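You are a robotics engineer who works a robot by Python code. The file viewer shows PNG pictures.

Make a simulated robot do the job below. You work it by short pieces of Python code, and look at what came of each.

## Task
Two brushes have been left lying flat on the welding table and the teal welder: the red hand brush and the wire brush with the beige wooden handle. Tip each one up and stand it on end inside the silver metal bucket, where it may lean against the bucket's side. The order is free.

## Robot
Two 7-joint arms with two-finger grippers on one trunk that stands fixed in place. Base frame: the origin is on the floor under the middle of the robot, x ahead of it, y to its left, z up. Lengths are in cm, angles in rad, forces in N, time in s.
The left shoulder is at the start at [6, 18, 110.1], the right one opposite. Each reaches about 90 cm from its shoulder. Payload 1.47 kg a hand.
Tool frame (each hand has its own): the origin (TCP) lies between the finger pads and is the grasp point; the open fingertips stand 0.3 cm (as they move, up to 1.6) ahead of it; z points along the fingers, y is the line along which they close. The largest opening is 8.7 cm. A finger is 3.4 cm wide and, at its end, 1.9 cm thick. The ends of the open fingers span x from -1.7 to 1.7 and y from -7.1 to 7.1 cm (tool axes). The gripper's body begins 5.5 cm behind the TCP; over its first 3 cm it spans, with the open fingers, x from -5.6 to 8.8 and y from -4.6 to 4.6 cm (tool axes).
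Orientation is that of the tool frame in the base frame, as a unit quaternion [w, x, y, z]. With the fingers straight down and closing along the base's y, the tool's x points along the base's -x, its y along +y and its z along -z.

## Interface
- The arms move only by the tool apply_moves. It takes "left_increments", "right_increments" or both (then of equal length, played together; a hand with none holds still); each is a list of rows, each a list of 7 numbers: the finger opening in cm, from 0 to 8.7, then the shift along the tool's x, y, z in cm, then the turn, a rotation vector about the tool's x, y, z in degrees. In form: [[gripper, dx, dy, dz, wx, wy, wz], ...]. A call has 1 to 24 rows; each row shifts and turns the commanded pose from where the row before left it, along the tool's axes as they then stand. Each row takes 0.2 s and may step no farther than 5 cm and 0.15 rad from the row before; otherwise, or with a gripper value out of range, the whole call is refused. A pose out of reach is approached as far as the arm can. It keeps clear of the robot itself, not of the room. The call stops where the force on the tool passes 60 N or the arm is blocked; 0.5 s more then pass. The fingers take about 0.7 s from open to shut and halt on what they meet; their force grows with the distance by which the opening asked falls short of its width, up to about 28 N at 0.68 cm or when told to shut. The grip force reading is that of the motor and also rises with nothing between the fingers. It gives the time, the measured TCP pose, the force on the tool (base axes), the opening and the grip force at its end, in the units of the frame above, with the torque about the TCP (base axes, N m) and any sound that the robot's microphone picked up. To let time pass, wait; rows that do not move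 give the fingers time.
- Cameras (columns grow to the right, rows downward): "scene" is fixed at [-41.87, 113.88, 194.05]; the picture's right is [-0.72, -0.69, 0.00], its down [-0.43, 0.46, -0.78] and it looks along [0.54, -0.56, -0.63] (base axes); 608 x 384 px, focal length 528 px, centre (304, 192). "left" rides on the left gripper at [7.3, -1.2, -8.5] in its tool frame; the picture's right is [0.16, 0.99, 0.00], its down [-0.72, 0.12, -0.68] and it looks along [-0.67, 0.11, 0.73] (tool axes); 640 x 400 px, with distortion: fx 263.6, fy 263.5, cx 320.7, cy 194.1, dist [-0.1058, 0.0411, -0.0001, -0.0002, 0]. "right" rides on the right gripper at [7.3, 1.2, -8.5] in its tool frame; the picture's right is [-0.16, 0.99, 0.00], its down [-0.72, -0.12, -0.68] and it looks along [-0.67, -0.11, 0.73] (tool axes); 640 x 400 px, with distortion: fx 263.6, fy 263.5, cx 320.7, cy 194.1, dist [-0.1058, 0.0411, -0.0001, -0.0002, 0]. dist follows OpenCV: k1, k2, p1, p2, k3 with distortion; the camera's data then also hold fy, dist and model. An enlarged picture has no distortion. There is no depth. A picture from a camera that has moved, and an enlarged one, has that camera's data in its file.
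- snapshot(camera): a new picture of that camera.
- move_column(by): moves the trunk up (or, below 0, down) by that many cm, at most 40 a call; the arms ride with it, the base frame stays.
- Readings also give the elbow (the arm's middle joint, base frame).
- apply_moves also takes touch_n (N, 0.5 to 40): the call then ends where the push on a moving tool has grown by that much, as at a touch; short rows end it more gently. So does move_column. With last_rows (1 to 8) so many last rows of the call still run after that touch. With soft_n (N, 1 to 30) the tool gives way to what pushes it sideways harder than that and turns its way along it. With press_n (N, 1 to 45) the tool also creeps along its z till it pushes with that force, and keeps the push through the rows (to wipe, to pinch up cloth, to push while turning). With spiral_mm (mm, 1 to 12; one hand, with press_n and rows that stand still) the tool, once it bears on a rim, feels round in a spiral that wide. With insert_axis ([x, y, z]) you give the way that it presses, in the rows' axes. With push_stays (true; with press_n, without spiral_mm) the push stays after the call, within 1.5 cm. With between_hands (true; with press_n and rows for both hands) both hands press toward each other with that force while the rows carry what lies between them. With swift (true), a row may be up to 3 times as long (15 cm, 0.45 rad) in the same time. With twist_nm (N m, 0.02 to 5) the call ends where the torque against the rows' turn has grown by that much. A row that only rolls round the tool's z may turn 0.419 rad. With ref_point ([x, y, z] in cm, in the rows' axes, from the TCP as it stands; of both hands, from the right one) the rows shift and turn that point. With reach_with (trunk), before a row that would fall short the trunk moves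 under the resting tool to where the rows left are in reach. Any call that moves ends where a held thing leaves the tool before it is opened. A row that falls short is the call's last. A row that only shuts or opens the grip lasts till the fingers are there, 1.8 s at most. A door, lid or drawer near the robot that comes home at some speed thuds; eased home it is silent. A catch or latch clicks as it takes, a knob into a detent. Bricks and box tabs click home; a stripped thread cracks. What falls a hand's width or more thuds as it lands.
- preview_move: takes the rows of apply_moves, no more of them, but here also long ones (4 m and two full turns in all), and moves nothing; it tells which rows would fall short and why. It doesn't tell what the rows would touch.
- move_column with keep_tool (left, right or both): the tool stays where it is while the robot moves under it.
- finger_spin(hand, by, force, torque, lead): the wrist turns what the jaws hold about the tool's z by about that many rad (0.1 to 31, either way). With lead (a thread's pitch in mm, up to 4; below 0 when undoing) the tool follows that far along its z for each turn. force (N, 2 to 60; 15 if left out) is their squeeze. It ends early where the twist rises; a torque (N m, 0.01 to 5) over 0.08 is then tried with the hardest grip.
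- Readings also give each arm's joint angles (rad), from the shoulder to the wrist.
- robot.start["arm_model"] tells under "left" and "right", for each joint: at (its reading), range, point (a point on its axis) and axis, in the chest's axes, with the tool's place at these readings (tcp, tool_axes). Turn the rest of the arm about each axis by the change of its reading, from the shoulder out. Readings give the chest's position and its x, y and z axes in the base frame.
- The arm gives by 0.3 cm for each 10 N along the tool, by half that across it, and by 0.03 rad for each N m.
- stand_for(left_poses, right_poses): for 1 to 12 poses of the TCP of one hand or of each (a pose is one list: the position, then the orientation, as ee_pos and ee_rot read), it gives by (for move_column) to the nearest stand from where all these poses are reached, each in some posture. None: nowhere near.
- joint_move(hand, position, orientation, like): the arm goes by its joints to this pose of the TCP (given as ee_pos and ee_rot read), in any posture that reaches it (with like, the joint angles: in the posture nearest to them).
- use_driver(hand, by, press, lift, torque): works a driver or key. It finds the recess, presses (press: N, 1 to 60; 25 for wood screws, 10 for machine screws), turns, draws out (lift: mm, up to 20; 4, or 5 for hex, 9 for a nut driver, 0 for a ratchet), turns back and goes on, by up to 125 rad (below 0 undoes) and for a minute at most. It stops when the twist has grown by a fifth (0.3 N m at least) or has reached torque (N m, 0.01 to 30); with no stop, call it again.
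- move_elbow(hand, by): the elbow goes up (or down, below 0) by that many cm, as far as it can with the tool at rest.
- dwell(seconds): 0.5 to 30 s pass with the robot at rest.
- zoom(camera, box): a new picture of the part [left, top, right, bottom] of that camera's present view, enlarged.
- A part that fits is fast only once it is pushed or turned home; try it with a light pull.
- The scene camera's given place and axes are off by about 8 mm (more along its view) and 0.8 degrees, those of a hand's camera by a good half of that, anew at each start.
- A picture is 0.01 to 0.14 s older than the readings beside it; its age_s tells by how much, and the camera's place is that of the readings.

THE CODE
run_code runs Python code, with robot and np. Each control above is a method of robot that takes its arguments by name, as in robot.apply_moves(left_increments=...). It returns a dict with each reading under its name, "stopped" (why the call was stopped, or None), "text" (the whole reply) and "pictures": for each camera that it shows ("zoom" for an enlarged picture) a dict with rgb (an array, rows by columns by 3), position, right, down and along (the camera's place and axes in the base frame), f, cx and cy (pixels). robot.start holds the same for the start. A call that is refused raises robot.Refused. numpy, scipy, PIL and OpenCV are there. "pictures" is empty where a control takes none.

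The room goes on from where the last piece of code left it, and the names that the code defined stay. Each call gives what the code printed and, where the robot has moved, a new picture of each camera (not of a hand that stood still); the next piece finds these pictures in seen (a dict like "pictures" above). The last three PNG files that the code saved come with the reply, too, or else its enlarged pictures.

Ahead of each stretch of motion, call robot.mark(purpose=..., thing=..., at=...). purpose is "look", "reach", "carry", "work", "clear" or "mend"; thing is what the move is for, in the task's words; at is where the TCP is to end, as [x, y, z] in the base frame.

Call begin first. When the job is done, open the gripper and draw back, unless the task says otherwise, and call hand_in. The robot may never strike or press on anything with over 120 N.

Request:
begin()

```text
The code runs in /workdir/runs/start0.
clock: 0.0
left_ee_pos: [28.89, 44.14, 124.84]
left_ee_rot: [0.0, 0.0, 1.0, 0.0]
left_wrist_force: [0.7, -0.4, 0.3]
left_ft_torque: [0.02, -0.05, 0.0]
left_gripper_width: 8.69
left_grip_force: 0.0
left_joint angles: [0.513, -0.298, 0.0, 1.831, -0.305, 1.44, -0.499]
left_elbow: [-0.23, 27.13, 144.89]
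right_ee_pos: [46.09, 6.42, 132.88]
right_ee_rot: [0.0, 0.001, 1.0, 0.0]
right_wrist_force: [0.2, 0.1, -0.4]
right_ft_torque: [-0.01, -0.01, -0.01]
right_gripper_width: 8.68
right_grip_force: 0.1
right_joint angles: [-0.773, 0.508, -0.035, 1.138, -0.243, 1.731, 0.73]
right_elbow: [21.37, -14.51, 143.04]
trunk travel left (down, up): [-10.0, 13.0]
chest position: [2.99, 0.09, 110.05]
chest axes: [[1.0, 0.0, 0.0], [0.0, 1.0, 0.0], [0.0, 0.0, 1.0]]
at 0 s; pictures: scene, right, left
```

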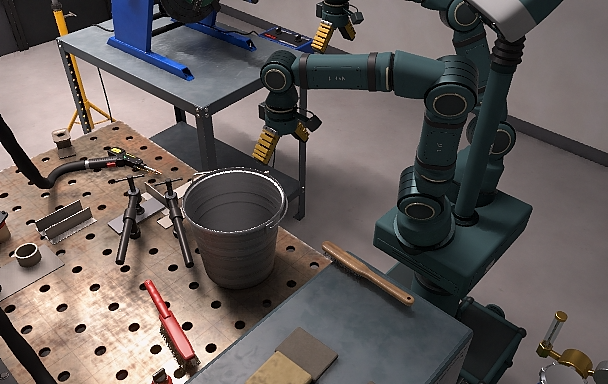

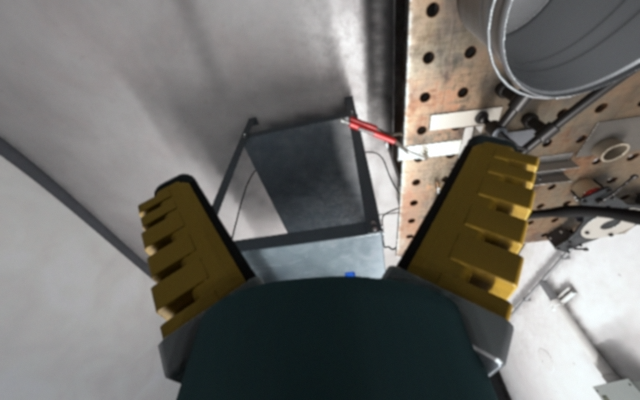

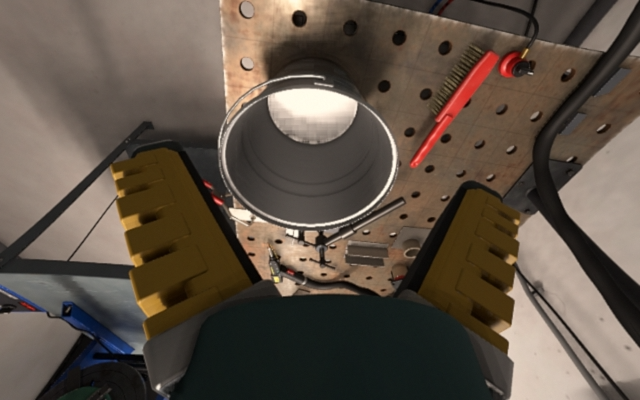

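```python
from PIL import Image
import json
S=robot.start
print(S.keys())
for k,v in S['pictures'].items():
    print(k,{a:(b if a!='rgb' else b.shape) for a,b in v.items()})
print(S['arm_model'])
print(S['text'])
Z={}
def zoom(cam,box,name):
    r=robot.zoom(camera=cam,box=box)
    p=r['pictures']['zoom']; Z[name]=p
    Image.fromarray(p['rgb']).save(name+'.png')
    print(name,{a:(b if a!='rgb' else b.shape) for a,b in p.items()})
    return p
zoom('scene',[300,220,440,320],'s_wire')
zoom('scene',[110,265,240,384],'s_red')
zoom('scene',[160,150,320,300],'s_bucket')
```

```text
dict_keys(['stopped', 'text', 'clock', 'left_ee_pos', 'left_ee_rot', 'left_wrist_force', 'left_ft_torque', 'left_gripper_width', 'left_grip_force', 'left_joint angles', 'left_elbow', 'right_ee_pos', 'right_ee_rot', 'right_wrist_force', 'right_ft_torque', 'right_gripper_width', 'right_grip_force', 'right_joint angles', 'right_elbow', 'trunk travel left (down, up)', 'chest position', 'chest axes', 'pictures', 'arm_model'])
scene {'position': array([-41.87, 113.88, 194.05]), 'right': array([-0.7237, -0.6901,  0.    ]), 'down': array([-0.4341,  0.4552, -0.7774]), 'along': array([ 0.5365, -0.5626, -0.629 ]), 'f': 527.5, 'cx': 304.0, 'cy': 192.0, 'age_s': 0.07, 'rgb': (384, 608, 3)}
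right {'position': array([ 38.57,   7.63, 141.29]), 'right': array([1.586e-01, 9.873e-01, 1.000e-04]), 'down': array([ 0.7236, -0.1162,  0.6804]), 'along': array([ 0.6718, -0.1079, -0.7328]), 'f': 263.6, 'cx': 320.7, 'cy': 194.1, 'fy': 263.5, 'dist': array([-1.058e-01,  4.110e-02, -1.000e-04, -2.000e-04,  0.000e+00]), 'model': 'radial', 'age_s': 0.031, 'rgb': (400, 640, 3)}
left {'position': array([ 21.59,  42.81, 133.31]), 'right': array([-1.574e-01,  9.875e-01, -1.000e-04]), 'down': array([0.7241, 0.1155, 0.6801]), 'along': array([ 0.6715,  0.107 , -0.7332]), 'f': 263.6, 'cx': 320.7, 'cy': 194.1, 'fy': 263.5, 'dist': array([-1.058e-01,  4.110e-02, -1.000e-04, -2.000e-04,  0.000e+00]), 'model': 'radial', 'age_s': 0.037, 'rgb': (400, 640, 3)}
{'left': {'at': [0.5126, -0.29897, -0.00017, 1.83015, -0.30631, 1.43955, -0.49864], 'range': [[-2.25147, 2.25147], [-1.46608, 2.05949], [-2.56563, 2.56563], [0.03491, 2.56563], [-2.86234, 2.86234], [-2.00713, 2.00713], [-3.00197, 3.00197]], 'point': [[3.0, 12.29, -15.56], [3.0, 17.97, 0.0], [0.2, 20.07, 10.35], [-3.22, 26.99, 34.92], [6.02, 33.31, 37.05], [25.91, 44.14, 34.06], [25.91, 44.14, 27.06]], 'axis': [[0.0, 0.3429, 0.9394], [-0.4905, 0.8186, -0.2988], [0.2566, -0.192, -0.9473], [-0.4906, 0.8185, -0.2989], [-0.8707, -0.4741, 0.131], [-0.4782, 0.8783, 0.0], [0.0001, 0.0, 1.0]], 'slides': [False, False, False, False, False, False, False], 'tcp': [25.91, 44.14, 14.82], 'tool_axes': [[-1.0, 0.0, 0.0001], [0.0, 1.0, 0.0], [-0.0001, 0.0, -1.0]]}, 'right': {'at': [-0.77248, 0.50789, -0.03543, 1.13848, -0.24208, 1.73137, 0.72902], 'range': [[-2.25147, 2.25147], [-1.46608, 2.05949], [-2.56563, 2.56563], [0.03491, 2.56563], [-2.86234, 2.86234], [-2.00713, 2.00713], [-3.00197, 3.00197]], 'point': [[3.0, -12.29, -15.56], [3.0, -17.97, 0.0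], [6.8, -17.76, 10.23], [18.12, -14.58, 33.15], [26.2, -8.57, 38.47], [43.02, 6.45, 42.12], [43.02, 6.45, 35.12]], 'axis': [[0.0, 0.3429, -0.9394], [-0.6979, 0.6728, 0.2456], [0.3484, 0.0193, 0.9372], [-0.6753, 0.6986, 0.2367], [0.7363, 0.6575, 0.1599], [-0.6661, 0.7458, 0.0001], [-0.0001, 0.0001, -1.0]], 'slides': [False, False, False, False, False, False, False], 'tcp': [43.02, 6.45, 22.88], 'tool_axes': [[-1.0, 0.0001, 0.0001], [0.0001, 1.0, 0.0001], [-0.0001, 0.0001, -1.0]]}}
clock: 0.0
left_ee_pos: [28.89, 44.14, 124.84]
left_ee_rot: [0.0, 0.0, 1.0, 0.0]
left_wrist_force: [0.7, -0.4, 0.3]
left_ft_torque: [0.02, -0.05, 0.0]
left_gripper_width: 8.69
left_grip_force: 0.0
left_joint angles: [0.513, -0.298, 0.0, 1.831, -0.305, 1.44, -0.499]
left_elbow: [-0.23, 27.13, 144.89]
right_ee_pos: [46.09, 6.42, 132.88]
right_ee_rot: [0.0, 0.001, 1.0, 0.0]
right_wrist_force: [0.2, 0.1, -0.4]
right_ft_torque: [-0.01, -0.01, -0.01]
right_gripper_width: 8.68
right_grip_force: 0.1
right_joint angles: [-0.773, 0.508, -0.035, 1.138, -0.243, 1.731, 0.73]
right_elbow: [21.37, -14.51, 143.04]
trunk travel left (down, up): [-10.0, 13.0]
chest position: [2.99, 0.09, 110.05]
chest axes: [[1.0, 0.0, 0.0], [0.0, 1.0, 0.0], [0.0, 0.0, 1.0]]
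s_wire {'position': array([-41.87, 113.88, 194.05]), 'right': array([-0.7237, -0.6901,  0.    ]), 'down': array([-0.4341,  0.4552, -0.7774]), 'along': array([ 0.5365, -0.5626, -0.629 ]), 'f': 2025.7, 'cx': 50.6, 'cy': -107.5, 'age_s': 0.07, 'rgb': (384, 608, 3)}
s_red {'position': array([-41.87, 113.88, 194.05]), 'right': array([-0.7237, -0.6901,  0.    ]), 'down': array([-0.4341,  0.4552, -0.7774]), 'along': array([ 0.5365, -0.5626, -0.629 ]), 'f': 1702.2, 'cx': 720.3, 'cy': -235.6, 'age_s': 0.07, 'rgb': (384, 608, 3)}
s_bucket {'position': array([-41.87, 113.88, 194.05]), 'right': array([-0.7237, -0.6901,  0.    ]), 'down': array([-0.4341,  0.4552, -0.7774]), 'along': array([ 0.5365, -0.5626, -0.629 ]), 'f': 1350.4, 'cx': 467.8, 'cy': 107.5, 'age_s': 0.07, 'rgb': (384, 608, 3)}
at 0 s; pictures: s_wire.png, s_red.png, s_bucket.png
```

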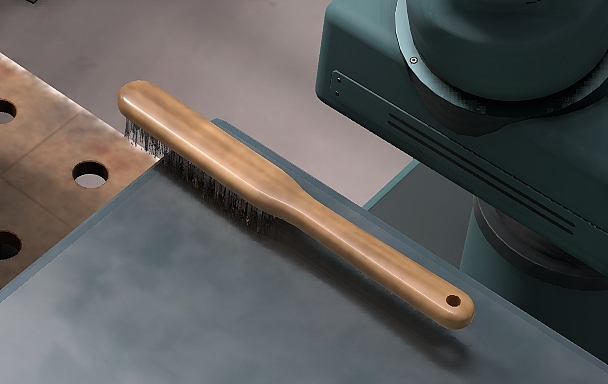

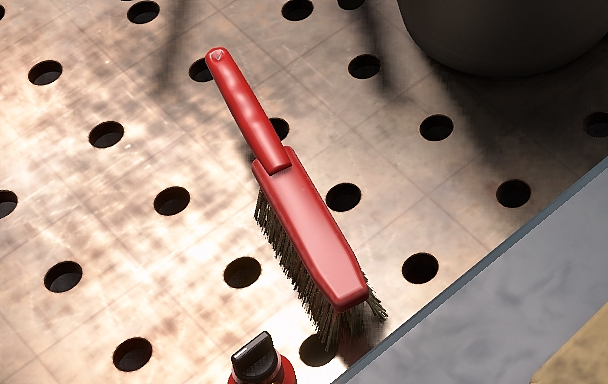

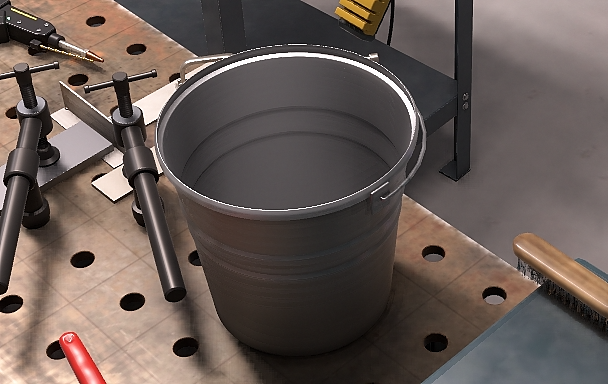

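```python
zoom('left',[390,30,550,180],'l_red')
zoom('left',[200,40,420,240],'l_bucket')
zoom('right',[440,0,640,130],'r_bucket')
```

```text
l_red {'position': array([ 21.59,  42.81, 133.31]), 'right': array([-1.574e-01,  9.875e-01, -1.000e-04]), 'down': array([0.7241, 0.1155, 0.6801]), 'along': array([ 0.6715,  0.107 , -0.7332]), 'f': 645.8, 'cx': -67.1, 'cy': 431.5, 'age_s': 0.037, 'rgb': (397, 640, 3)}
l_bucket {'position': array([ 21.59,  42.81, 133.31]), 'right': array([-1.574e-01,  9.875e-01, -1.000e-04]), 'down': array([0.7241, 0.1155, 0.6801]), 'along': array([ 0.6715,  0.107 , -0.7332]), 'f': 500.2, 'cx': 341.6, 'cy': 307.5, 'age_s': 0.037, 'rgb': (397, 640, 3)}
r_bucket {'position': array([ 38.57,   7.63, 141.29]), 'right': array([1.586e-01, 9.873e-01, 1.000e-04]), 'down': array([ 0.7236, -0.1162,  0.6804]), 'along': array([ 0.6718, -0.1079, -0.7328]), 'f': 735.0, 'cx': -324.9, 'cy': 580.4, 'age_s': 0.031, 'rgb': (397, 640, 3)}
at 0 s; pictures: l_red.png, l_bucket.png, r_bucket.png
```

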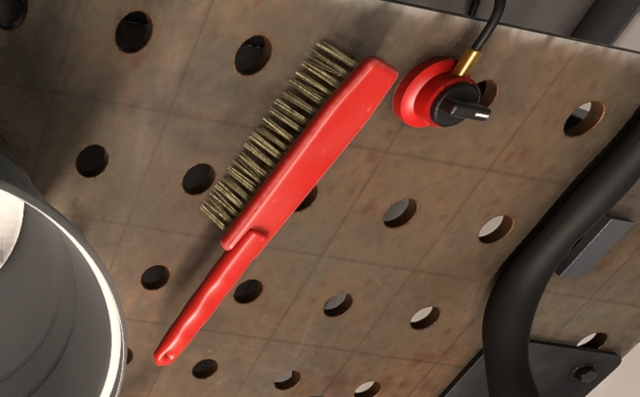

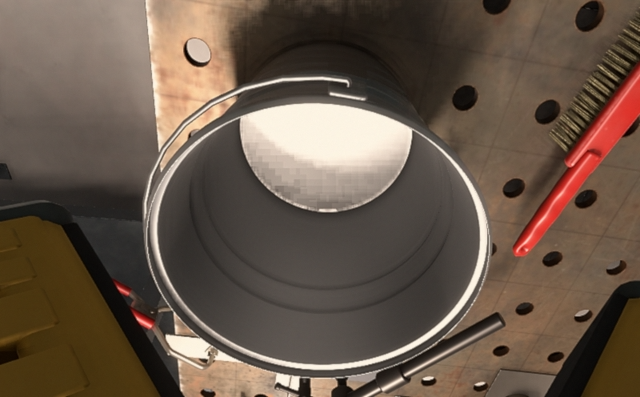

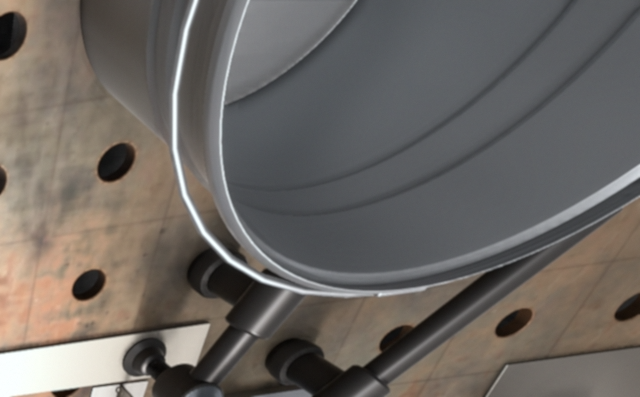

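```python
for c in ['scene','left','right']:
    im=Image.fromarray(S['pictures'][c]['rgb']); im.resize((im.width*2,im.height*2),Image.LANCZOS).save(c+'_big.png')
```

```text
at 0 s; pictures: scene_big.png, left_big.png, right_big.png
```

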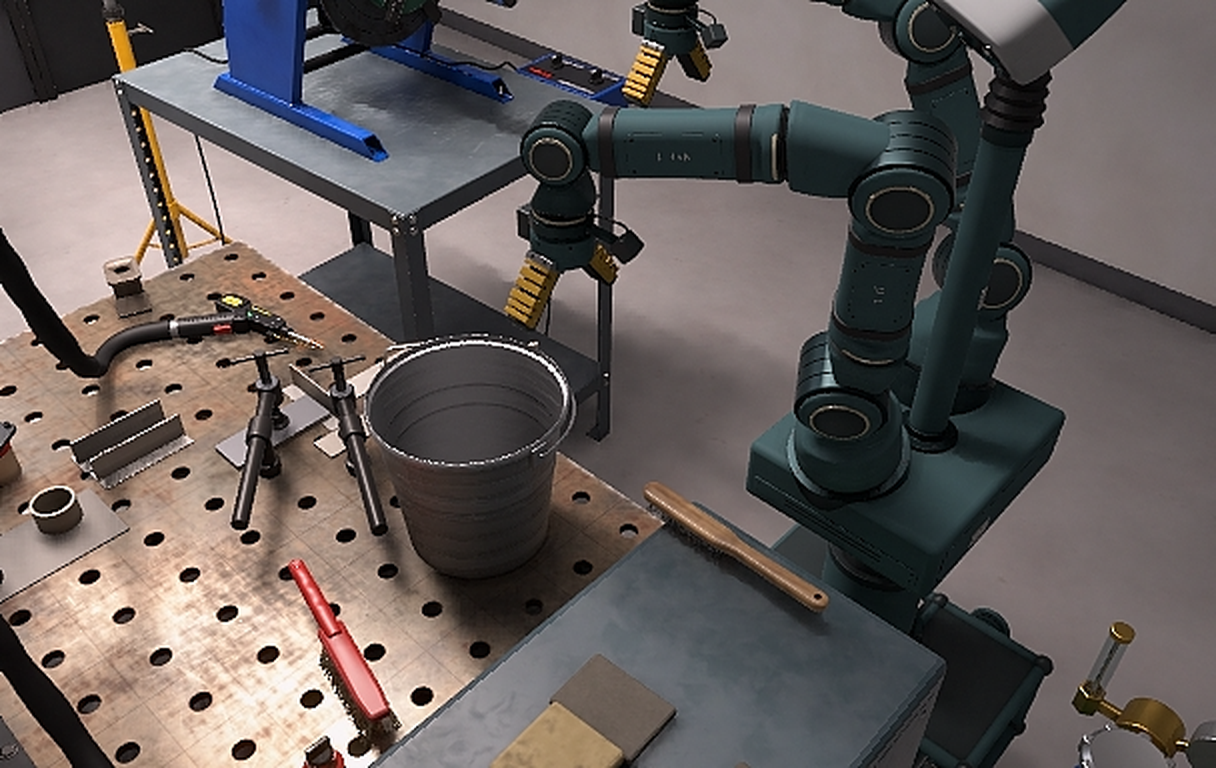

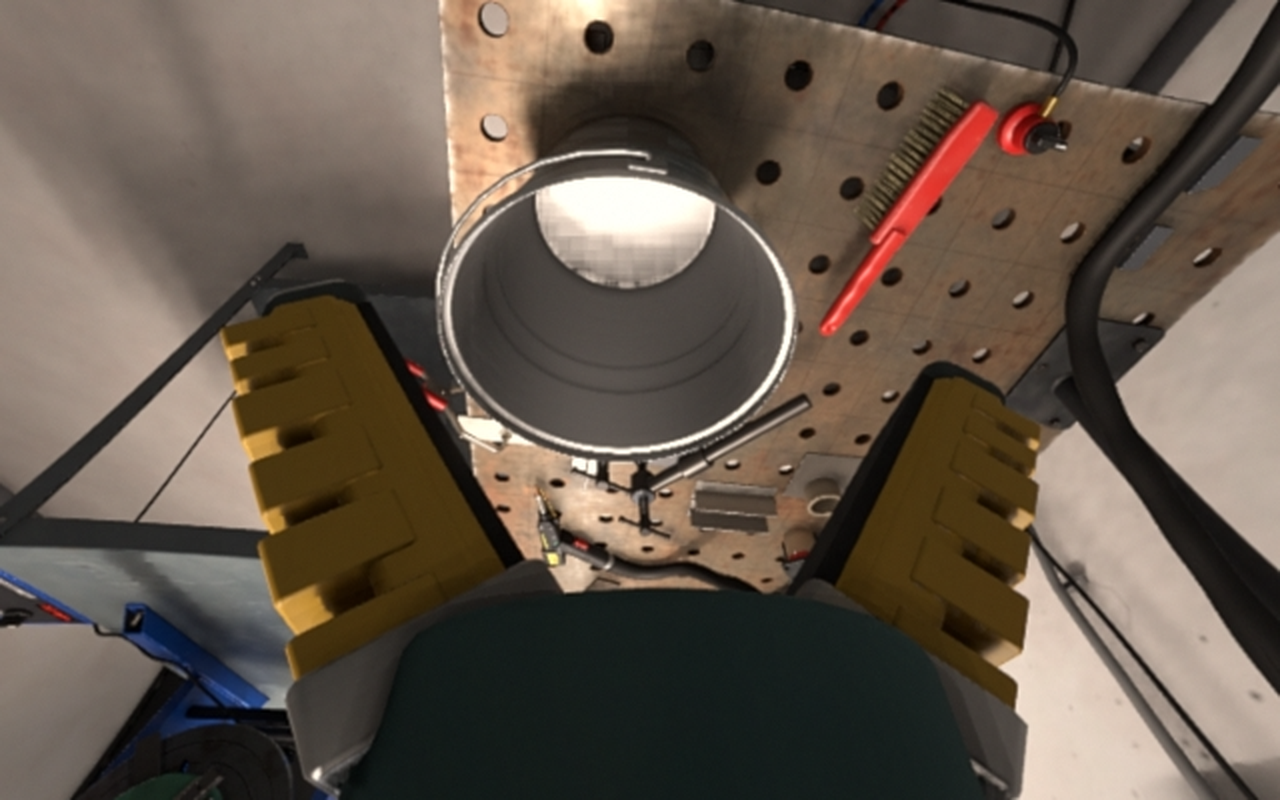

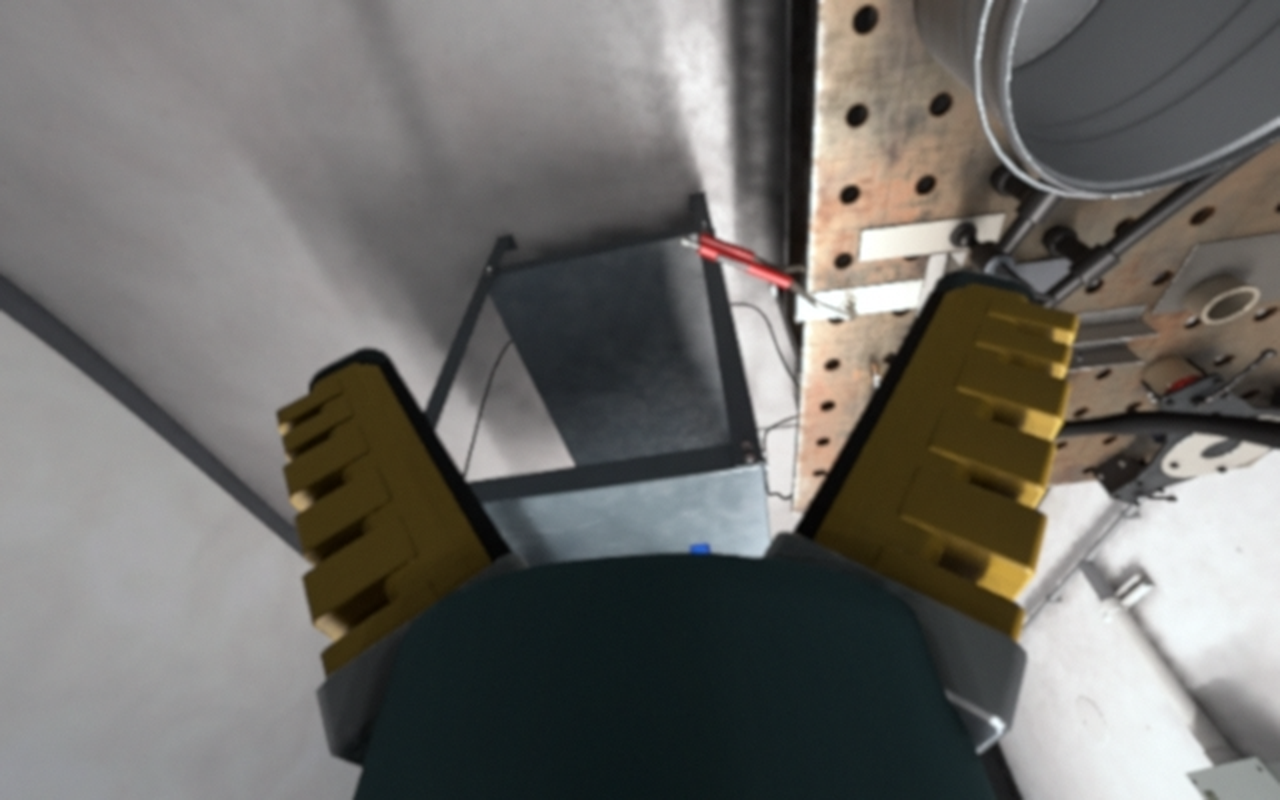

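```python
import cv2
from scipy.spatial.transform import Rotation as R, Slerp
from scipy.optimize import least_squares
def ray(p,u,v):
    if 'dist' in p and p.get('dist') is not None:
        K=np.array([[p['f'],0,p['cx']],[0,p.get('fy',p['f']),p['cy']],[0,0,1]])
        x,y=cv2.undistortPoints(np.array([[[u,v]]],float),K,np.array(p['dist'])).ravel()
    else:
        x,y=(u-p['cx'])/p['f'],(v-p['cy'])/p['f']
    d=np.array(p['right'])*x+np.array(p['down'])*y+np.array(p['along'])
    return np.array(p['position'],float),d/np.linalg.norm(d)
def proj(p,X):
    X=np.atleast_2d(X)-np.array(p['position'])
    c=np.c_[X@np.array(p['right']),X@np.array(p['down']),X@np.array(p['along'])]
    x=c[:,0]/c[:,2];y=c[:,1]/c[:,2]
    if 'dist' in p:
        k=p['dist'];r2=x*x+y*y;s=1+k[0]*r2+k[1]*r2*r2
        x,y=x*s,y*s
    return np.c_[x*p['f']+p['cx'],y*p.get('fy',p['f'])+p['cy']]
def tri(*rays):
    A=np.zeros((3,3));b=np.zeros(3)
    for o,d in rays:
        M=np.eye(3)-np.outer(d,d);A+=M;b+=M@o
    X=np.linalg.solve(A,b)
    return X.round(2),[round(float(np.linalg.norm(np.cross(X-o,d))),2) for o,d in rays]
def onz(p,u,v,z):
    o,d=ray(p,u,v);return (o+d*(z-o[2])/d[2]).round(2)
sc=S['pictures']['scene'];lc=S['pictures']['left'];rc=S['pictures']['right']
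print('red handle hole',tri(ray(Z['s_red'],217,55),ray(Z['l_red'],167,357)))
print('red head end',tri(ray(Z['s_red'],350,298),ray(Z['l_red'],386,65)))
print('red neck',tri(ray(Z['s_red'],281,166),ray(Z['l_red'],260,235)))
print('corner hole',tri(ray(sc,314,265),ray(lc,247,10)))
print('hole2',tri(ray(sc,290.5,248.5),ray(lc,247.5,63.5)))
print('hole3',tri(ray(sc,291.5,283.5),ray(lc,299,18.5)))
print('hole4',tri(ray(sc,267,303),ray(lc,350,27.5)))
print('hole5',tri(ray(sc,240,325),ray(lc,399,37.5)))
print('hole6',tri(ray(sc,211,348),ray(lc,445,48)))
print('hole7',tri(ray(sc,216,304.5),ray(lc,384,86)))
```

```text
red handle hole (array([56.87, 72.33, 81.27]), [1.07, 1.07])
red head end (array([29.67, 78.37, 80.27]), [1.11, 1.11])
red neck (array([43.24, 75.21, 81.09]), [1.02, 1.02])
corner hole (array([30.93, 31.4 , 76.84]), [1.22, 1.22])
hole2 (array([40.84, 31.3 , 76.59]), [1.36, 1.36])
hole3 (array([31.18, 40.82, 75.81]), [1.22, 1.22])
hole4 (array([31.26, 50.67, 75.4 ]), [1.21, 1.21])
hole5 (array([31.38, 60.8 , 74.83]), [1.17, 1.17])
hole6 (array([31.45, 70.94, 74.7 ]), [1.09, 1.09])
hole7 (array([41.72, 60.86, 74.51]), [1.22, 1.22])
at 0 s; pictures: none, as the robot has not moved
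```

```python
from PIL import ImageDraw
def show(p,pts,name,s=2,labels=None,col=(0,255,0)):
    im=Image.fromarray(p['rgb']).resize((p['rgb'].shape[1]*s,p['rgb'].shape[0]*s),Image.LANCZOS)
    d=ImageDraw.Draw(im)
    for i,(u,v) in enumerate(pts):
        u,v=(u+0.5)*s,(v+0.5)*s
        d.line([u-3,v,u+3,v],fill=col);d.line([u,v-3,u,v+3],fill=col)
        if labels is not None:d.text((u+4,v+2),str(labels[i]),fill=(255,255,0))
    im.save(name+'.png')
G=[(i,j) for i in range(0,9) for j in range(0,8)]
P=np.array([[31.2+10*i,31+10*j,75.5] for i,j in G])
for n,p in [('gs',sc),('gl',lc),('gr',rc)]:
    show(p,proj(p,P),n,labels=['%d,%d'%g for g in G])
```

```text
at 0 s; pictures: gs.png, gl.png, gr.png
```

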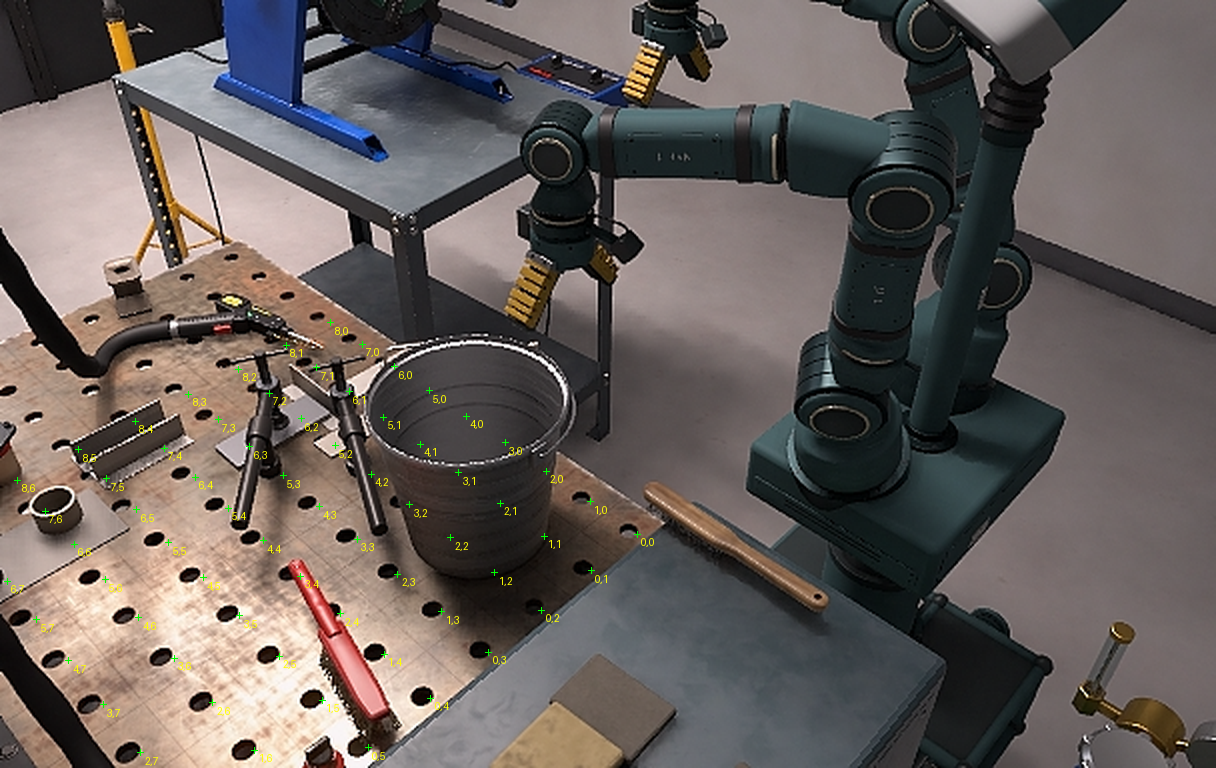

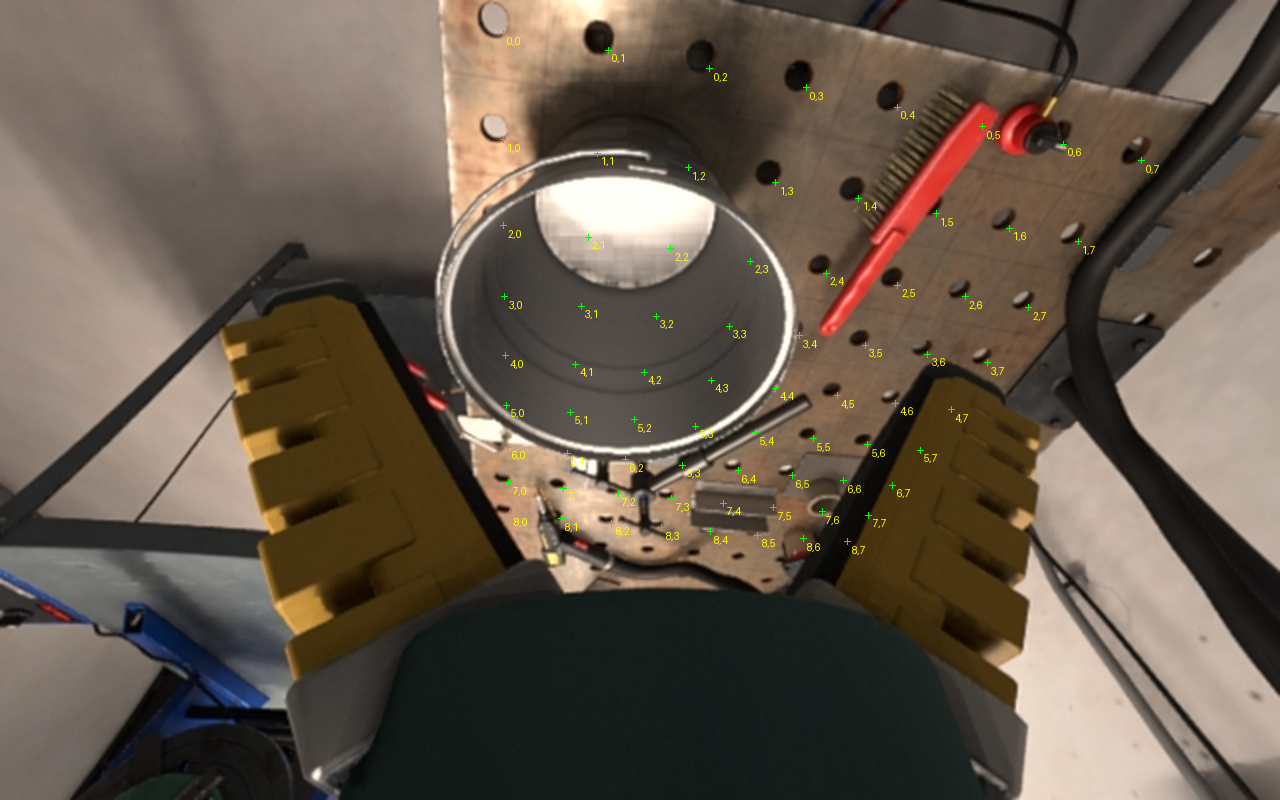

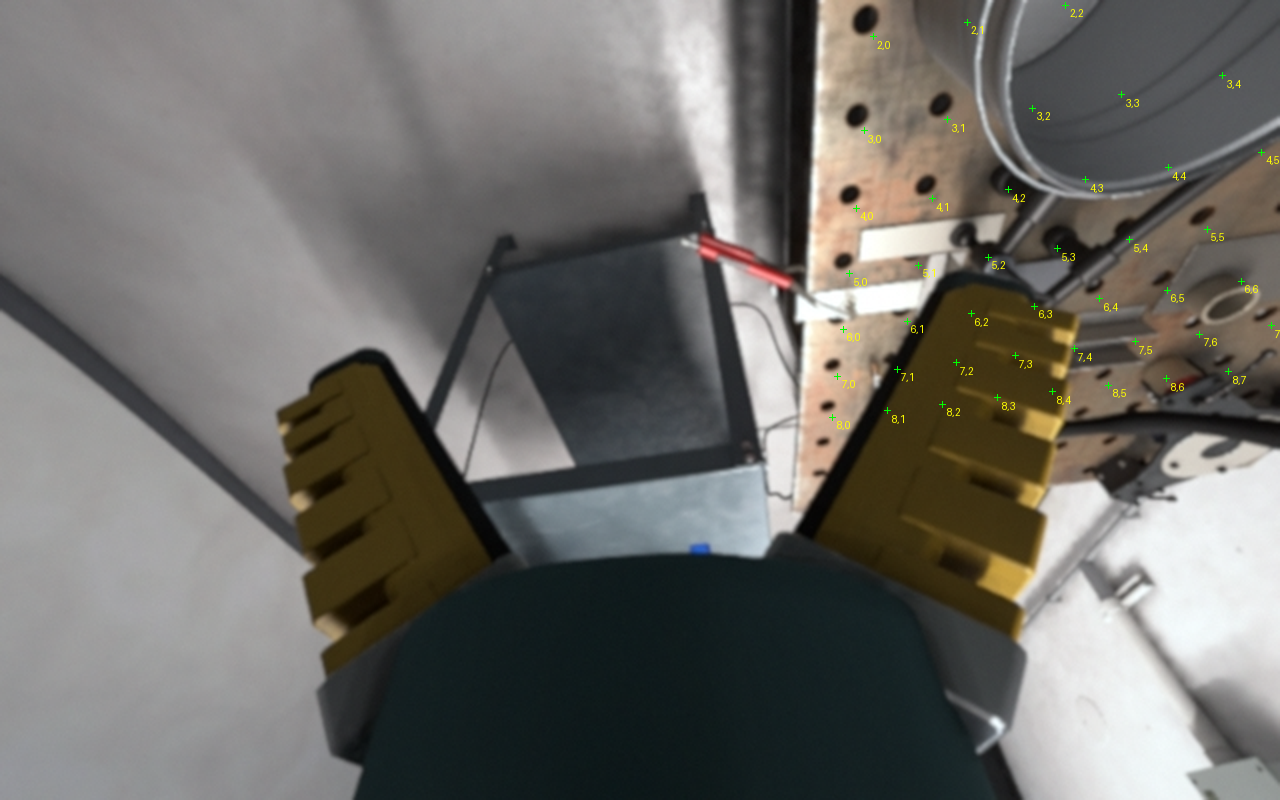

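```python
hs={(0,0):(629,530),(1,0):(581,497),(0,1):(583,567.5),(0,2):(534,606),(0,3):(480,650),(0,4):(422,696),(1,3):(432,609),(1,4):(374,652),(2,3):(387,570.5),(3,3):(346,536),(4,3):(307,502),(4,4):(249,537),(4,5):(190,574.5),(5,5):(154,538.5),(3,5):(227,613),(2,5):(268,654.5),(1,5):(312,699),(1,6):(244,749),(2,6):(201,701),(3,6):(161,657),(4,6):(124,615),(5,6):(90,577),(5,7):(20,617.5),(4,7):(53,659),(3,7):(89,704),(2,7):(128,753),(6,4):(180,473),(7,3):(203,414),(8,3):(173,388),(8,0):(317,316.5),(9,0):(287,296),(10,0):(259,276),(11,0):(232,257)}
hl={(0,0):(494,19),(1,0):(495,127),(0,1):(599,37),(0,2):(700,56),(0,3):(798,75),(0,4):(890,95.5),(1,3):(768,173),(1,4):(852,188),(2,4):(820,264),(2,5):(891,276),(1,6):(1003,218),(1,7):(1072,232),(0,7):(1135,149),(2,6):(959,288.5),(2,7):(1022,299),(3,5):(859,338),(3,6):(922,346.5),(3,7):(981,355),(4,5):(831,389),(4,6):(889,396),(5,5):(807,433),(5,6):(862,439),(6,4):(732,464),(6,5):(786,469),(7,0):(502,477),(7,1):(557,483),(8,0):(503,509),(1,9):(1205,257)}
hr={(2,0):(865,19),(3,0):(857,115),(3,1):(940,104),(4,0):(850,194),(4,1):(926,185),(5,0):(843,260.5),(7,0):(832,365),(8,0):(827,406),(9,0):(823,441.5),(5,5):(1202,215),(6,5):(1162,279)}
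del hl[(1,9)]
def corr(p,c):
    q=dict(p);M=np.array([p['right'],p['down'],p['along']]).T
    M2=M@R.from_rotvec(np.radians(c[3:6])).as_matrix()
    q['position']=np.array(p['position'])+M@c[:3]
    q['right'],q['down'],q['along']=M2.T
    return q
def gridP(g,t):
    g=np.array(g,float)*t[4];c,s=np.cos(t[3]),np.sin(t[3])
    return np.c_[t[0]+c*g[:,0]-s*g[:,1],t[1]+s*g[:,0]+c*g[:,1],np.full(len(g),t[2])]
def res(x):
    t=x[:5];out=[]
    for k,(p,h,sp,sr) in enumerate([(sc,hs,np.array([.5,.5,.9]),.5),(lc,hl,np.array([.3,.3,.3]),.3),(rc,hr,np.array([.3,.3,.3]),.3)]):
        c=x[5+6*k:11+6*k]
        out+=list(((proj(corr(p,c),gridP(list(h.keys()),t))-np.array(list(h.values()))/2)/0.5).ravel())
        out+=list(c[:3]/sp)+list(c[3:]/sr)
    out.append((t[4]-10)/0.3)
    return np.array(out)
x0=np.r_[31,31,75.5,0,10,np.zeros(18)]
sol=least_squares(res,x0);x=sol.x
print(x[:5].round(3));print(x[5:].reshape(3,6).round(2));print(np.sqrt(np.mean(sol.fun**2)),np.abs(sol.fun).max())
cov=np.linalg.inv(sol.jac.T@sol.jac);print(np.sqrt(np.diag(cov))[:5])
CS,CL,CR=x[5:11],x[11:17],x[17:23];TAB=x[:5]
```

```text
[3.0090e+01 3.0280e+01 7.4733e+01 1.0000e-03 1.0038e+01]
[[-0.16  0.32  0.77 -0.35  0.93 -0.1 ]
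 [ 0.09 -0.13 -0.04  0.14  0.27 -0.07]
 [-0.1   0.22 -0.07 -0.34  0.07 -0.04]]
0.46027052894192905 1.8587344959774177
[0.23276194 0.22928626 0.45680181 0.00290407 0.06174079]
at 0 s; pictures: none, as the robot has not moved
```

```python
def res2(x):
    r=res(x);r[-1]=(x[4]-10)/0.005;return r
sol=least_squares(res2,x);x=sol.x
print(x[:5].round(3));print(x[5:].reshape(3,6).round(2))
CS,CL,CR=x[5:11],x[11:17],x[17:23];TAB=x[:5]
cs=lambda p:corr(p,CS);cl=lambda p:corr(p,CL);cr=lambda p:corr(p,CR)
print('red handle hole',tri(ray(cs(Z['s_red']),217,55),ray(cl(Z['l_red']),167,357)))
print('red head end',tri(ray(cs(Z['s_red']),350,298),ray(cl(Z['l_red']),386,65)))
print('red neck',tri(ray(cs(Z['s_red']),281,166),ray(cl(Z['l_red']),260,235)))
# rim fit
rim_s=[(157,140),(166,106),(200,72),(250,52),(310,45),(365,55),(405,85),(419,130),(404,170),(365,197),(310,213),(250,216),(200,200),(168,170)]
rim_l=[(150,240),(160,185),(200,135),(260,107),(320,101),(400,117),(455,160),(485,220),(483,280),(440,338),(380,364),(320,370),(250,357),(190,318),(160,280)]
rim_r=[(245,5),(226,80),(220,150),(232,215),(270,260),(330,280),(400,280),(480,262),(560,228),(630,185)]
def rr(c):
    o=[]
    for p,pts in [(cs(Z['s_bucket']),rim_s),(cl(Z['l_bucket']),rim_l),(cr(Z['r_bucket']),rim_r)]:
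        for u,v in pts:
            a,d=ray(p,u,v);X=a+d*(c[2]-a[2])/d[2]
            o.append(np.hypot(X[0]-c[0],X[1]-c[1])-c[3])
    return np.array(o)
s=least_squares(rr,[45,45,100,13]);print('rim',s.x.round(2),s.fun.round(1))
RIM=s.x
bot=[(241,120),(250,160),(280,197),(326,212),(375,198),(403,168),(412,135)]
B=np.array([onz(cl(Z['l_bucket']),u,v,75.5) for u,v in bot])
s=least_squares(lambda c:np.hypot(B[:,0]-c[0],B[:,1]-c[1])-c[2],[45,45,10]);print('bottom',s.x.round(2),s.fun.round(2))
zoom('scene',[180,230,490,384],'s_welder')
zoom('scene',[315,230,375,280],'s_wire1')
zoom('scene',[365,265,425,315],'s_wire2')
```

```text
[3.0060e+01 3.0292e+01 7.4971e+01 1.0000e-03 1.0000e+01]
[[-0.15  0.26  1.19 -0.34  0.94 -0.1 ]
 [ 0.06 -0.12 -0.05  0.13  0.27 -0.07]
 [-0.04  0.18 -0.1  -0.32  0.08 -0.03]]
red handle hole (array([54.46, 71.43, 82.27]), [0.07, 0.07])
red head end (array([28.3 , 77.63, 80.61]), [0.07, 0.07])
red neck (array([41.47, 74.37, 81.71]), [0.09, 0.09])
rim [ 46.8   45.29 100.53  13.75] [ 0.   0.1  0.3  0.2  0.5  0.7  0.2  0.1  0.6  0.4  0.2  0.4  0.2 -0.1
 -0.1 -0.2 -0.2 -0.3 -0.4 -0.3 -0.4 -0.3  0.1  0.4 -0.1 -0.4 -0.3 -0.3
 -0.  -0.3 -0.2 -0.1  0.2  0.2  0.  -0.1 -0.1 -0.2 -0.4]
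bottom [47.11 45.46 10.15] [ 0.12 -0.16  0.01  0.07 -0.01  0.   -0.03]
s_welder {'position': array([-41.87, 113.88, 194.05]), 'right': array([-0.7237, -0.6901,  0.    ]), 'down': array([-0.4341,  0.4552, -0.7774]), 'along': array([ 0.5365, -0.5626, -0.629 ]), 'f': 1034.6, 'cx': 243.2, 'cy': 7.4, 'age_s': 0.07, 'rgb': (384, 608, 3)}
s_wire1 {'position': array([-41.87, 113.88, 194.05]), 'right': array([-0.7237, -0.6901,  0.    ]), 'down': array([-0.4341,  0.4552, -0.7774]), 'along': array([ 0.5365, -0.5626, -0.629 ]), 'f': 4051.3, 'cx': -10.9, 'cy': -291.8, 'age_s': 0.07, 'rgb': (384, 608, 3)}
s_wire2 {'position': array([-41.87, 113.88, 194.05]), 'right': array([-0.7237, -0.6901,  0.    ]), 'down': array([-0.4341,  0.4552, -0.7774]), 'along': array([ 0.5365, -0.5626, -0.629 ]), 'f': 4051.3, 'cx': -394.9, 'cy': -560.6, 'age_s': 0.07, 'rgb': (384, 608, 3)}
at 0 s; pictures: s_welder.png, s_wire1.png, s_wire2.png
```

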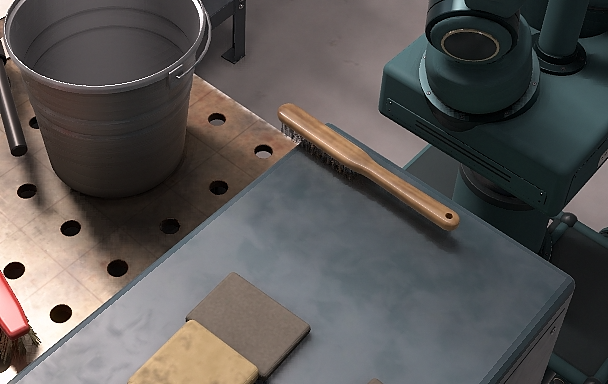

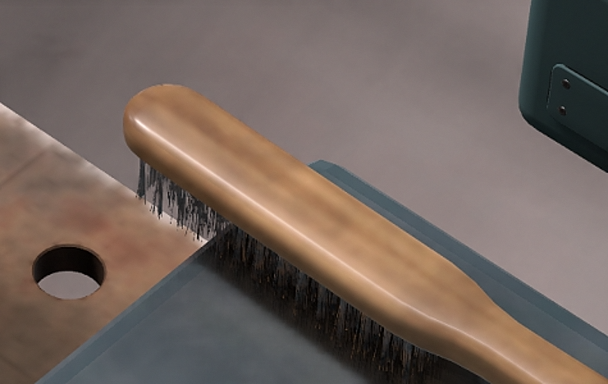

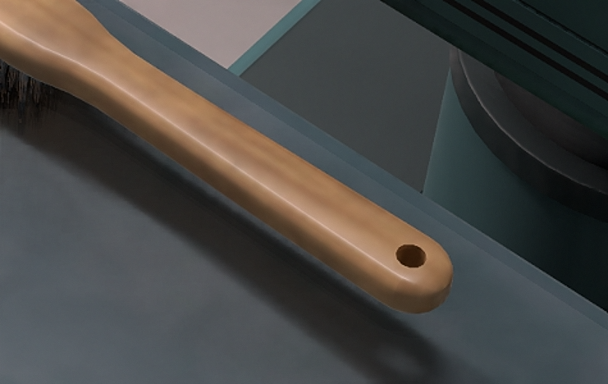

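```python
pw=cs(Z['s_wire']);pW=cs(Z['s_welder'])
for z in [70,80,85,90,95,100,105,110]:
    a=onz(pw,127,88,z+4);b=onz(pw,468,312,z+4)
    print(z,'head',a,'tail',b,'len',np.linalg.norm(a-b).round(1),'corners',onz(pw,215,118,z),onz(pW,575,279,z),onz(pW,10,383,z))
zoom('scene',[420,290,520,384],'s_w3')
zoom('left',[300,0,640,120],'l_top')
zoom('scene',[350,150,608,384],'s_w4')
```

```text
70 head [34.83 20.43 74.  ] tail [ 0.97 20.6  74.  ] len 33.9 corners [29.64 14.86 70.  ] [-15.78  14.47  70.  ] [29.6  79.68 70.  ]
80 head [28.45 28.24 84.  ] tail [-2.58 28.39 84.  ] len 31.0 corners [23.88 22.87 80.  ] [-17.85  22.51  80.  ] [23.85 82.43 80.  ]
85 head [25.25 32.15 89.  ] tail [-4.35 32.29 89.  ] len 29.6 corners [21.   26.87 85.  ] [-18.88  26.53  85.  ] [20.97 83.8  85.  ]
90 head [22.06 36.05 94.  ] tail [-6.12 36.19 94.  ] len 28.2 corners [18.12 30.88 90.  ] [-19.92  30.54  90.  ] [18.09 85.17 90.  ]
95 head [18.87 39.95 99.  ] tail [-7.89 40.09 99.  ] len 26.8 corners [15.24 34.88 95.  ] [-20.95  34.56  95.  ] [15.22 86.54 95.  ]
100 head [ 15.67  43.86 104.  ] tail [ -9.66  43.98 104.  ] len 25.3 corners [ 12.37  38.89 100.  ] [-21.98  38.58 100.  ] [ 12.34  87.91 100.  ]
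105 head [ 12.48  47.76 109.  ] tail [-11.43  47.88 109.  ] len 23.9 corners [  9.49  42.89 105.  ] [-23.02  42.6  105.  ] [  9.46  89.28 105.  ]
110 head [  9.29  51.67 114.  ] tail [-13.2   51.78 114.  ] len 22.5 corners [  6.61  46.89 110.  ] [-24.05  46.62 110.  ] [  6.58  90.65 110.  ]
s_w3 {'position': array([-41.87, 113.88, 194.05]), 'right': array([-0.7237, -0.6901,  0.    ]), 'down': array([-0.4341,  0.4552, -0.7774]), 'along': array([ 0.5365, -0.5626, -0.629 ]), 'f': 2155.0, 'cx': -374.1, 'cy': -400.3, 'age_s': 0.07, 'rgb': (384, 608, 3)}
l_top {'position': array([ 21.59,  42.81, 133.31]), 'right': array([-1.574e-01,  9.875e-01, -1.000e-04]), 'down': array([0.7241, 0.1155, 0.6801]), 'along': array([ 0.6715,  0.107 , -0.7332]), 'f': 466.8, 'cx': 38.4, 'cy': 392.5, 'age_s': 0.037, 'rgb': (397, 640, 3)}
s_w4 {'position': array([-41.87, 113.88, 194.05]), 'right': array([-0.7237, -0.6901,  0.    ]), 'down': array([-0.4341,  0.4552, -0.7774]), 'along': array([ 0.5365, -0.5626, -0.629 ]), 'f': 865.7, 'cx': 109.1, 'cy': 68.9, 'age_s': 0.07, 'rgb': (384, 608, 3)}
at 0 s; pictures: s_w3.png, l_top.png, s_w4.png
```

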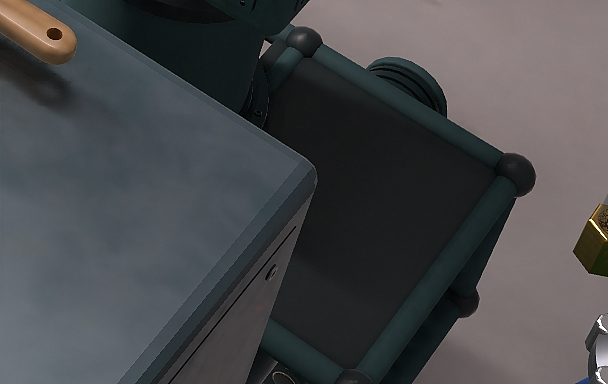

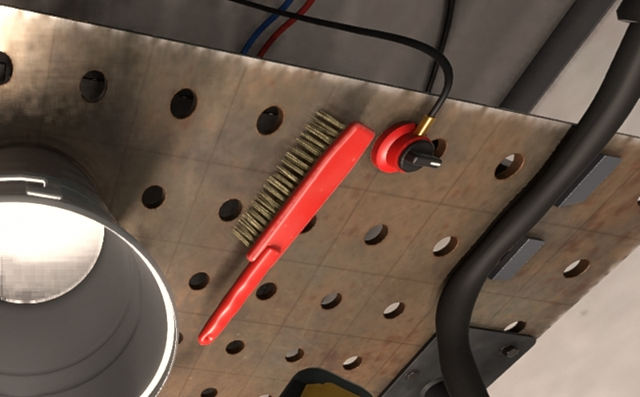

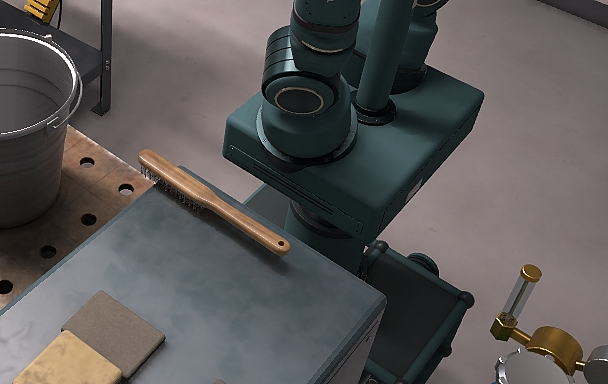

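```python
def q2R(q): return R.from_quat([q[1],q[2],q[3],q[0]])
def R2q(r):
    q=r.as_quat();return [float(q[3]),float(q[0]),float(q[1]),float(q[2])]
R0=q2R([0,0,1,0])
def ori(yaw,pitch,roll=0):
    # pitch>0: fingers point towards the azimuth yaw (camera on the near/lower side); yaw 0 = start orientation
    return R.from_euler('z',yaw,degrees=True)*R.from_euler('x',roll,degrees=True)*R.from_euler('y',-pitch,degrees=True)*R0
ST=dict(S)
def cur(): return np.array(ST['left_ee_pos'],float),q2R(ST['left_ee_rot'])
def rows_from(poses,grips,start=None):
    p,r=start or cur();out=[]
    for (p2,r2),g in zip(poses,grips):
        out.append([float(g)]+[float(v) for v in r.inv().apply(np.array(p2)-p)]+[float(v) for v in np.degrees((r.inv()*r2).as_rotvec())])
        p,r=np.array(p2,float),r2
    return out
def prev(poses,g=6):
    r=robot.preview_move(left_increments=rows_from(poses,[g]*len(poses)));print(r['text']);return r
AM=S['arm_model']['left']
def fk(q,chest):
    T=np.eye(4);pts=[]
    for i in range(7):
        a=np.array(AM['axis'][i]);a/=np.linalg.norm(a);p=np.array(AM['point'][i])
        pts.append(T[:3,:3]@p+T[:3,3]+chest)
        M=np.eye(4);M[:3,:3]=R.from_rotvec(a*(q[i]-AM['at'][i])).as_matrix();M[:3,3]=p-M[:3,:3]@p
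        T=T@M
    return T[:3,:3]@np.array(AM['tcp'])+T[:3,3]+chest,R.from_matrix(T[:3,:3]@np.array(AM['tool_axes']).T),np.array(pts)
RNG=np.array(AM['range'])
def ik(p,r,q0,chest=None,w=0.3):
    chest=np.array(ST['chest position']) if chest is None else chest
    def f(q):
        a,b,_=fk(q,chest);return np.r_[a-p,20*(b.inv()*r).as_rotvec(),w*(q-q0)]
    s=least_squares(f,np.clip(q0,RNG[:,0]+.02,RNG[:,1]-.02),bounds=(RNG[:,0]+.01,RNG[:,1]-.01))
    return s.x,np.linalg.norm(s.fun[:6])
print(ori(0,-30).as_matrix().round(2))
seq=[([21,40,114],ori(0,-30)),([15,40,98],ori(0,-38)),([18,41,112],ori(0,-30)),([38,44,126],ori(0,20)),([53,45,128],ori(0,40)),([56,45,98],ori(0,40)),([48,45,110],ori(0,30)),([34,70,108],ori(-13,10)),([33,76.5,80],ori(-13,20)),([33,74,105],ori(-13,10)),([42,58,128],ori(-50,-45)),([45,52,128],ori(-65,-58)),([44,52,99],ori(-65,-58))]
q=np.array(ST['left_joint angles'])
for p,r in seq:
    q,e=ik(np.array(p,float),r,q);pts=fk(q,np.array(ST['chest position']))[2]
    print(p,q.round(2),round(e,2),'elbow',pts[3].round(0),'wrist',pts[5].round(0))
prev(seq)
```

```text
[[-0.87  0.   -0.5 ]
 [ 0.    1.    0.  ]
 [ 0.5   0.   -0.87]]
[21, 40, 114] [ 0.55 -0.22  0.04  2.19 -0.52  1.52 -0.3 ] 0.0 elbow [  2.  28. 145.] wrist [ 31.  40. 131.]
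[15, 40, 98] [ 0.68  0.07 -0.08  2.46 -0.77  1.09 -0.1 ] 0.0 elbow [ 11.  34. 142.] wrist [ 27.  40. 113.]
[18, 41, 112] [ 0.59 -0.26 -0.02  2.26 -0.57  1.45 -0.35] 0.0 elbow [  1.  28. 145.] wrist [ 28.  41. 129.]
[38, 44, 126] [ 0.43 -0.24 -0.03  1.79 -0.16  1.13 -0.48] 0.0 elbow [  1.  29. 145.] wrist [ 31.  44. 144.]
[53, 45, 128] [ 0.39  0.    0.01  1.58 -0.    0.8  -0.51] 0.0 elbow [  9.  32. 144.] wrist [ 41.  45. 143.]
[56, 45, 98] [ 0.86  0.43  0.36  1.92 -0.04  0.06 -0.68] 0.02 elbow [ 19.  41. 135.] wrist [ 44.  45. 113.]
[48, 45, 110] [ 0.87  0.07  0.34  1.96 -0.04  0.5  -0.6 ] 0.0 elbow [ 11.  34. 143.] wrist [ 38.  45. 127.]
[34, 70, 108] [ 1.22  0.37  0.23  1.28 -0.11  1.15 -1.24] 0.01 elbow [ 13.  44. 135.] wrist [ 31.  71. 127.]
[33, 76.5, 80] [ 1.4   0.95  0.33  1.04 -0.03  0.82 -1.52] 0.0 elbow [ 13.  53. 117.] wrist [27. 78. 98.]
[33, 74, 105] [ 1.28  0.49  0.27  1.14 -0.14  1.17 -1.29] 0.0 elbow [ 13.  47. 132.] wrist [ 30.  75. 124.]
[42, 58, 128] [ 0.57  0.32  0.3   1.19 -1.17  1.83 -1.26] 0.01 elbow [ 19.  36. 139.] wrist [ 51.  48. 142.]
[45, 52, 128] [ 0.45  0.27  0.35  1.46 -1.38  1.8  -1.21] 0.0 elbow [ 18.  34. 141.] wrist [ 52.  37. 138.]
[44, 52, 99] [ 0.6   0.6   0.27  1.82 -1.51  1.52 -0.58] 0.01 elbow [ 26.  39. 132.] wrist [ 51.  37. 109.]
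every row is in reach
at 0 s; pictures: scene
```

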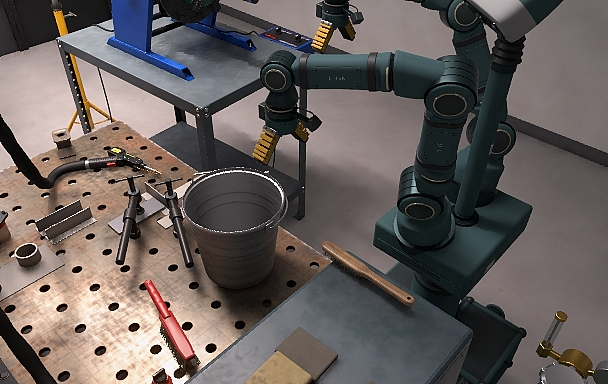

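```python
from scipy.interpolate import CubicSpline
from scipy.spatial.transform import RotationSpline
def path(wps,vmax=3.5,wmax=0.12,start=None,nmin=3,ease=0.35):
    p0,r0=start or cur()
    P=np.array([p0]+[np.array(w[0],float) for w in wps]);Rs=R.concatenate([r0]+[w[1] for w in wps])
    d=[max(np.linalg.norm(P[i+1]-P[i])/vmax,(Rs[i].inv()*Rs[i+1]).magnitude()/wmax,1e-3) for i in range(len(wps))]
    t=np.r_[0,np.cumsum(d)]
    if len(wps)>1:
        fp=CubicSpline(t,P,bc_type='natural')
    else: fp=lambda s:P[0]+np.outer(np.atleast_1d(s)/t[-1],P[1]-P[0])
    fr=Slerp(t,Rs)
    tt=np.linspace(0,t[-1],400);pp=fp(tt);rr_=fr(tt)
    ds=np.maximum(np.linalg.norm(np.diff(pp,axis=0),axis=1)/vmax,(rr_[:-1].inv()*rr_[1:]).magnitude()/wmax)
    s=np.r_[0,np.cumsum(ds)];L=s[-1]
    n=max(nmin,int(np.ceil(L))+2)
    w=np.ones(n)
    if n>=5: w[0]=w[-1]=ease;w[1]=w[-2]=0.75
    else: w[0]=w[-1]=0.6
    u=np.cumsum(w)/w.sum()*L
    ts=np.clip(np.interp(u,s,tt),0,t[-1])
    return [(fp(np.array([a]))[0],fr(a)) for a in ts]
def rep(r):
    global ST
    ST={**ST,**{k:v for k,v in r.items() if k!='pictures'}}
    print({k:r.get(k) for k in ['stopped','clock','left_ee_pos','left_ee_rot','left_wrist_force','left_ft_torque','left_gripper_width','left_grip_force','left_joint angles','left_elbow','chest position']})
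    ex=[l for l in r['text'].split('\n') if not l.startswith(('left_','right_','clock','trunk','chest'))]
    if ex: print(ex)
def run(poses,g,**kw):
    grips=[g]*len(poses) if np.isscalar(g) else list(g)
    rows=rows_from(poses,grips)
    for i in range(0,len(rows),24):
        r=robot.apply_moves(left_increments=rows[i:i+24],**kw);rep(r)
        if r['stopped']: break
    return r
robot.mark(purpose='reach',thing='wire brush with the beige wooden handle',at=[21,40,114])
ps=path([([21,40,114],ori(0,-30))]);print(len(ps))
r=run(ps,np.linspace(8.2,6.5,len(ps)))
```

```text
7
{'stopped': None, 'clock': 1.9, 'left_ee_pos': [20.87, 40.08, 114.15], 'left_ee_rot': [-0.26, -0.002, 0.966, 0.0], 'left_wrist_force': [0.8, -0.1, -0.1], 'left_ft_torque': [0.0, -0.05, 0.02], 'left_gripper_width': 6.65, 'left_grip_force': 2.9, 'left_joint angles': [0.564, -0.223, 0.049, 2.182, -0.522, 1.529, -0.307], 'left_elbow': [2.39, 28.04, 145.04], 'chest position': [2.99, 0.09, 110.05]}
["left joints allow a turn about the tool's z of: [2.793, -3.491]"]
at 2 s; pictures: scene, left
```

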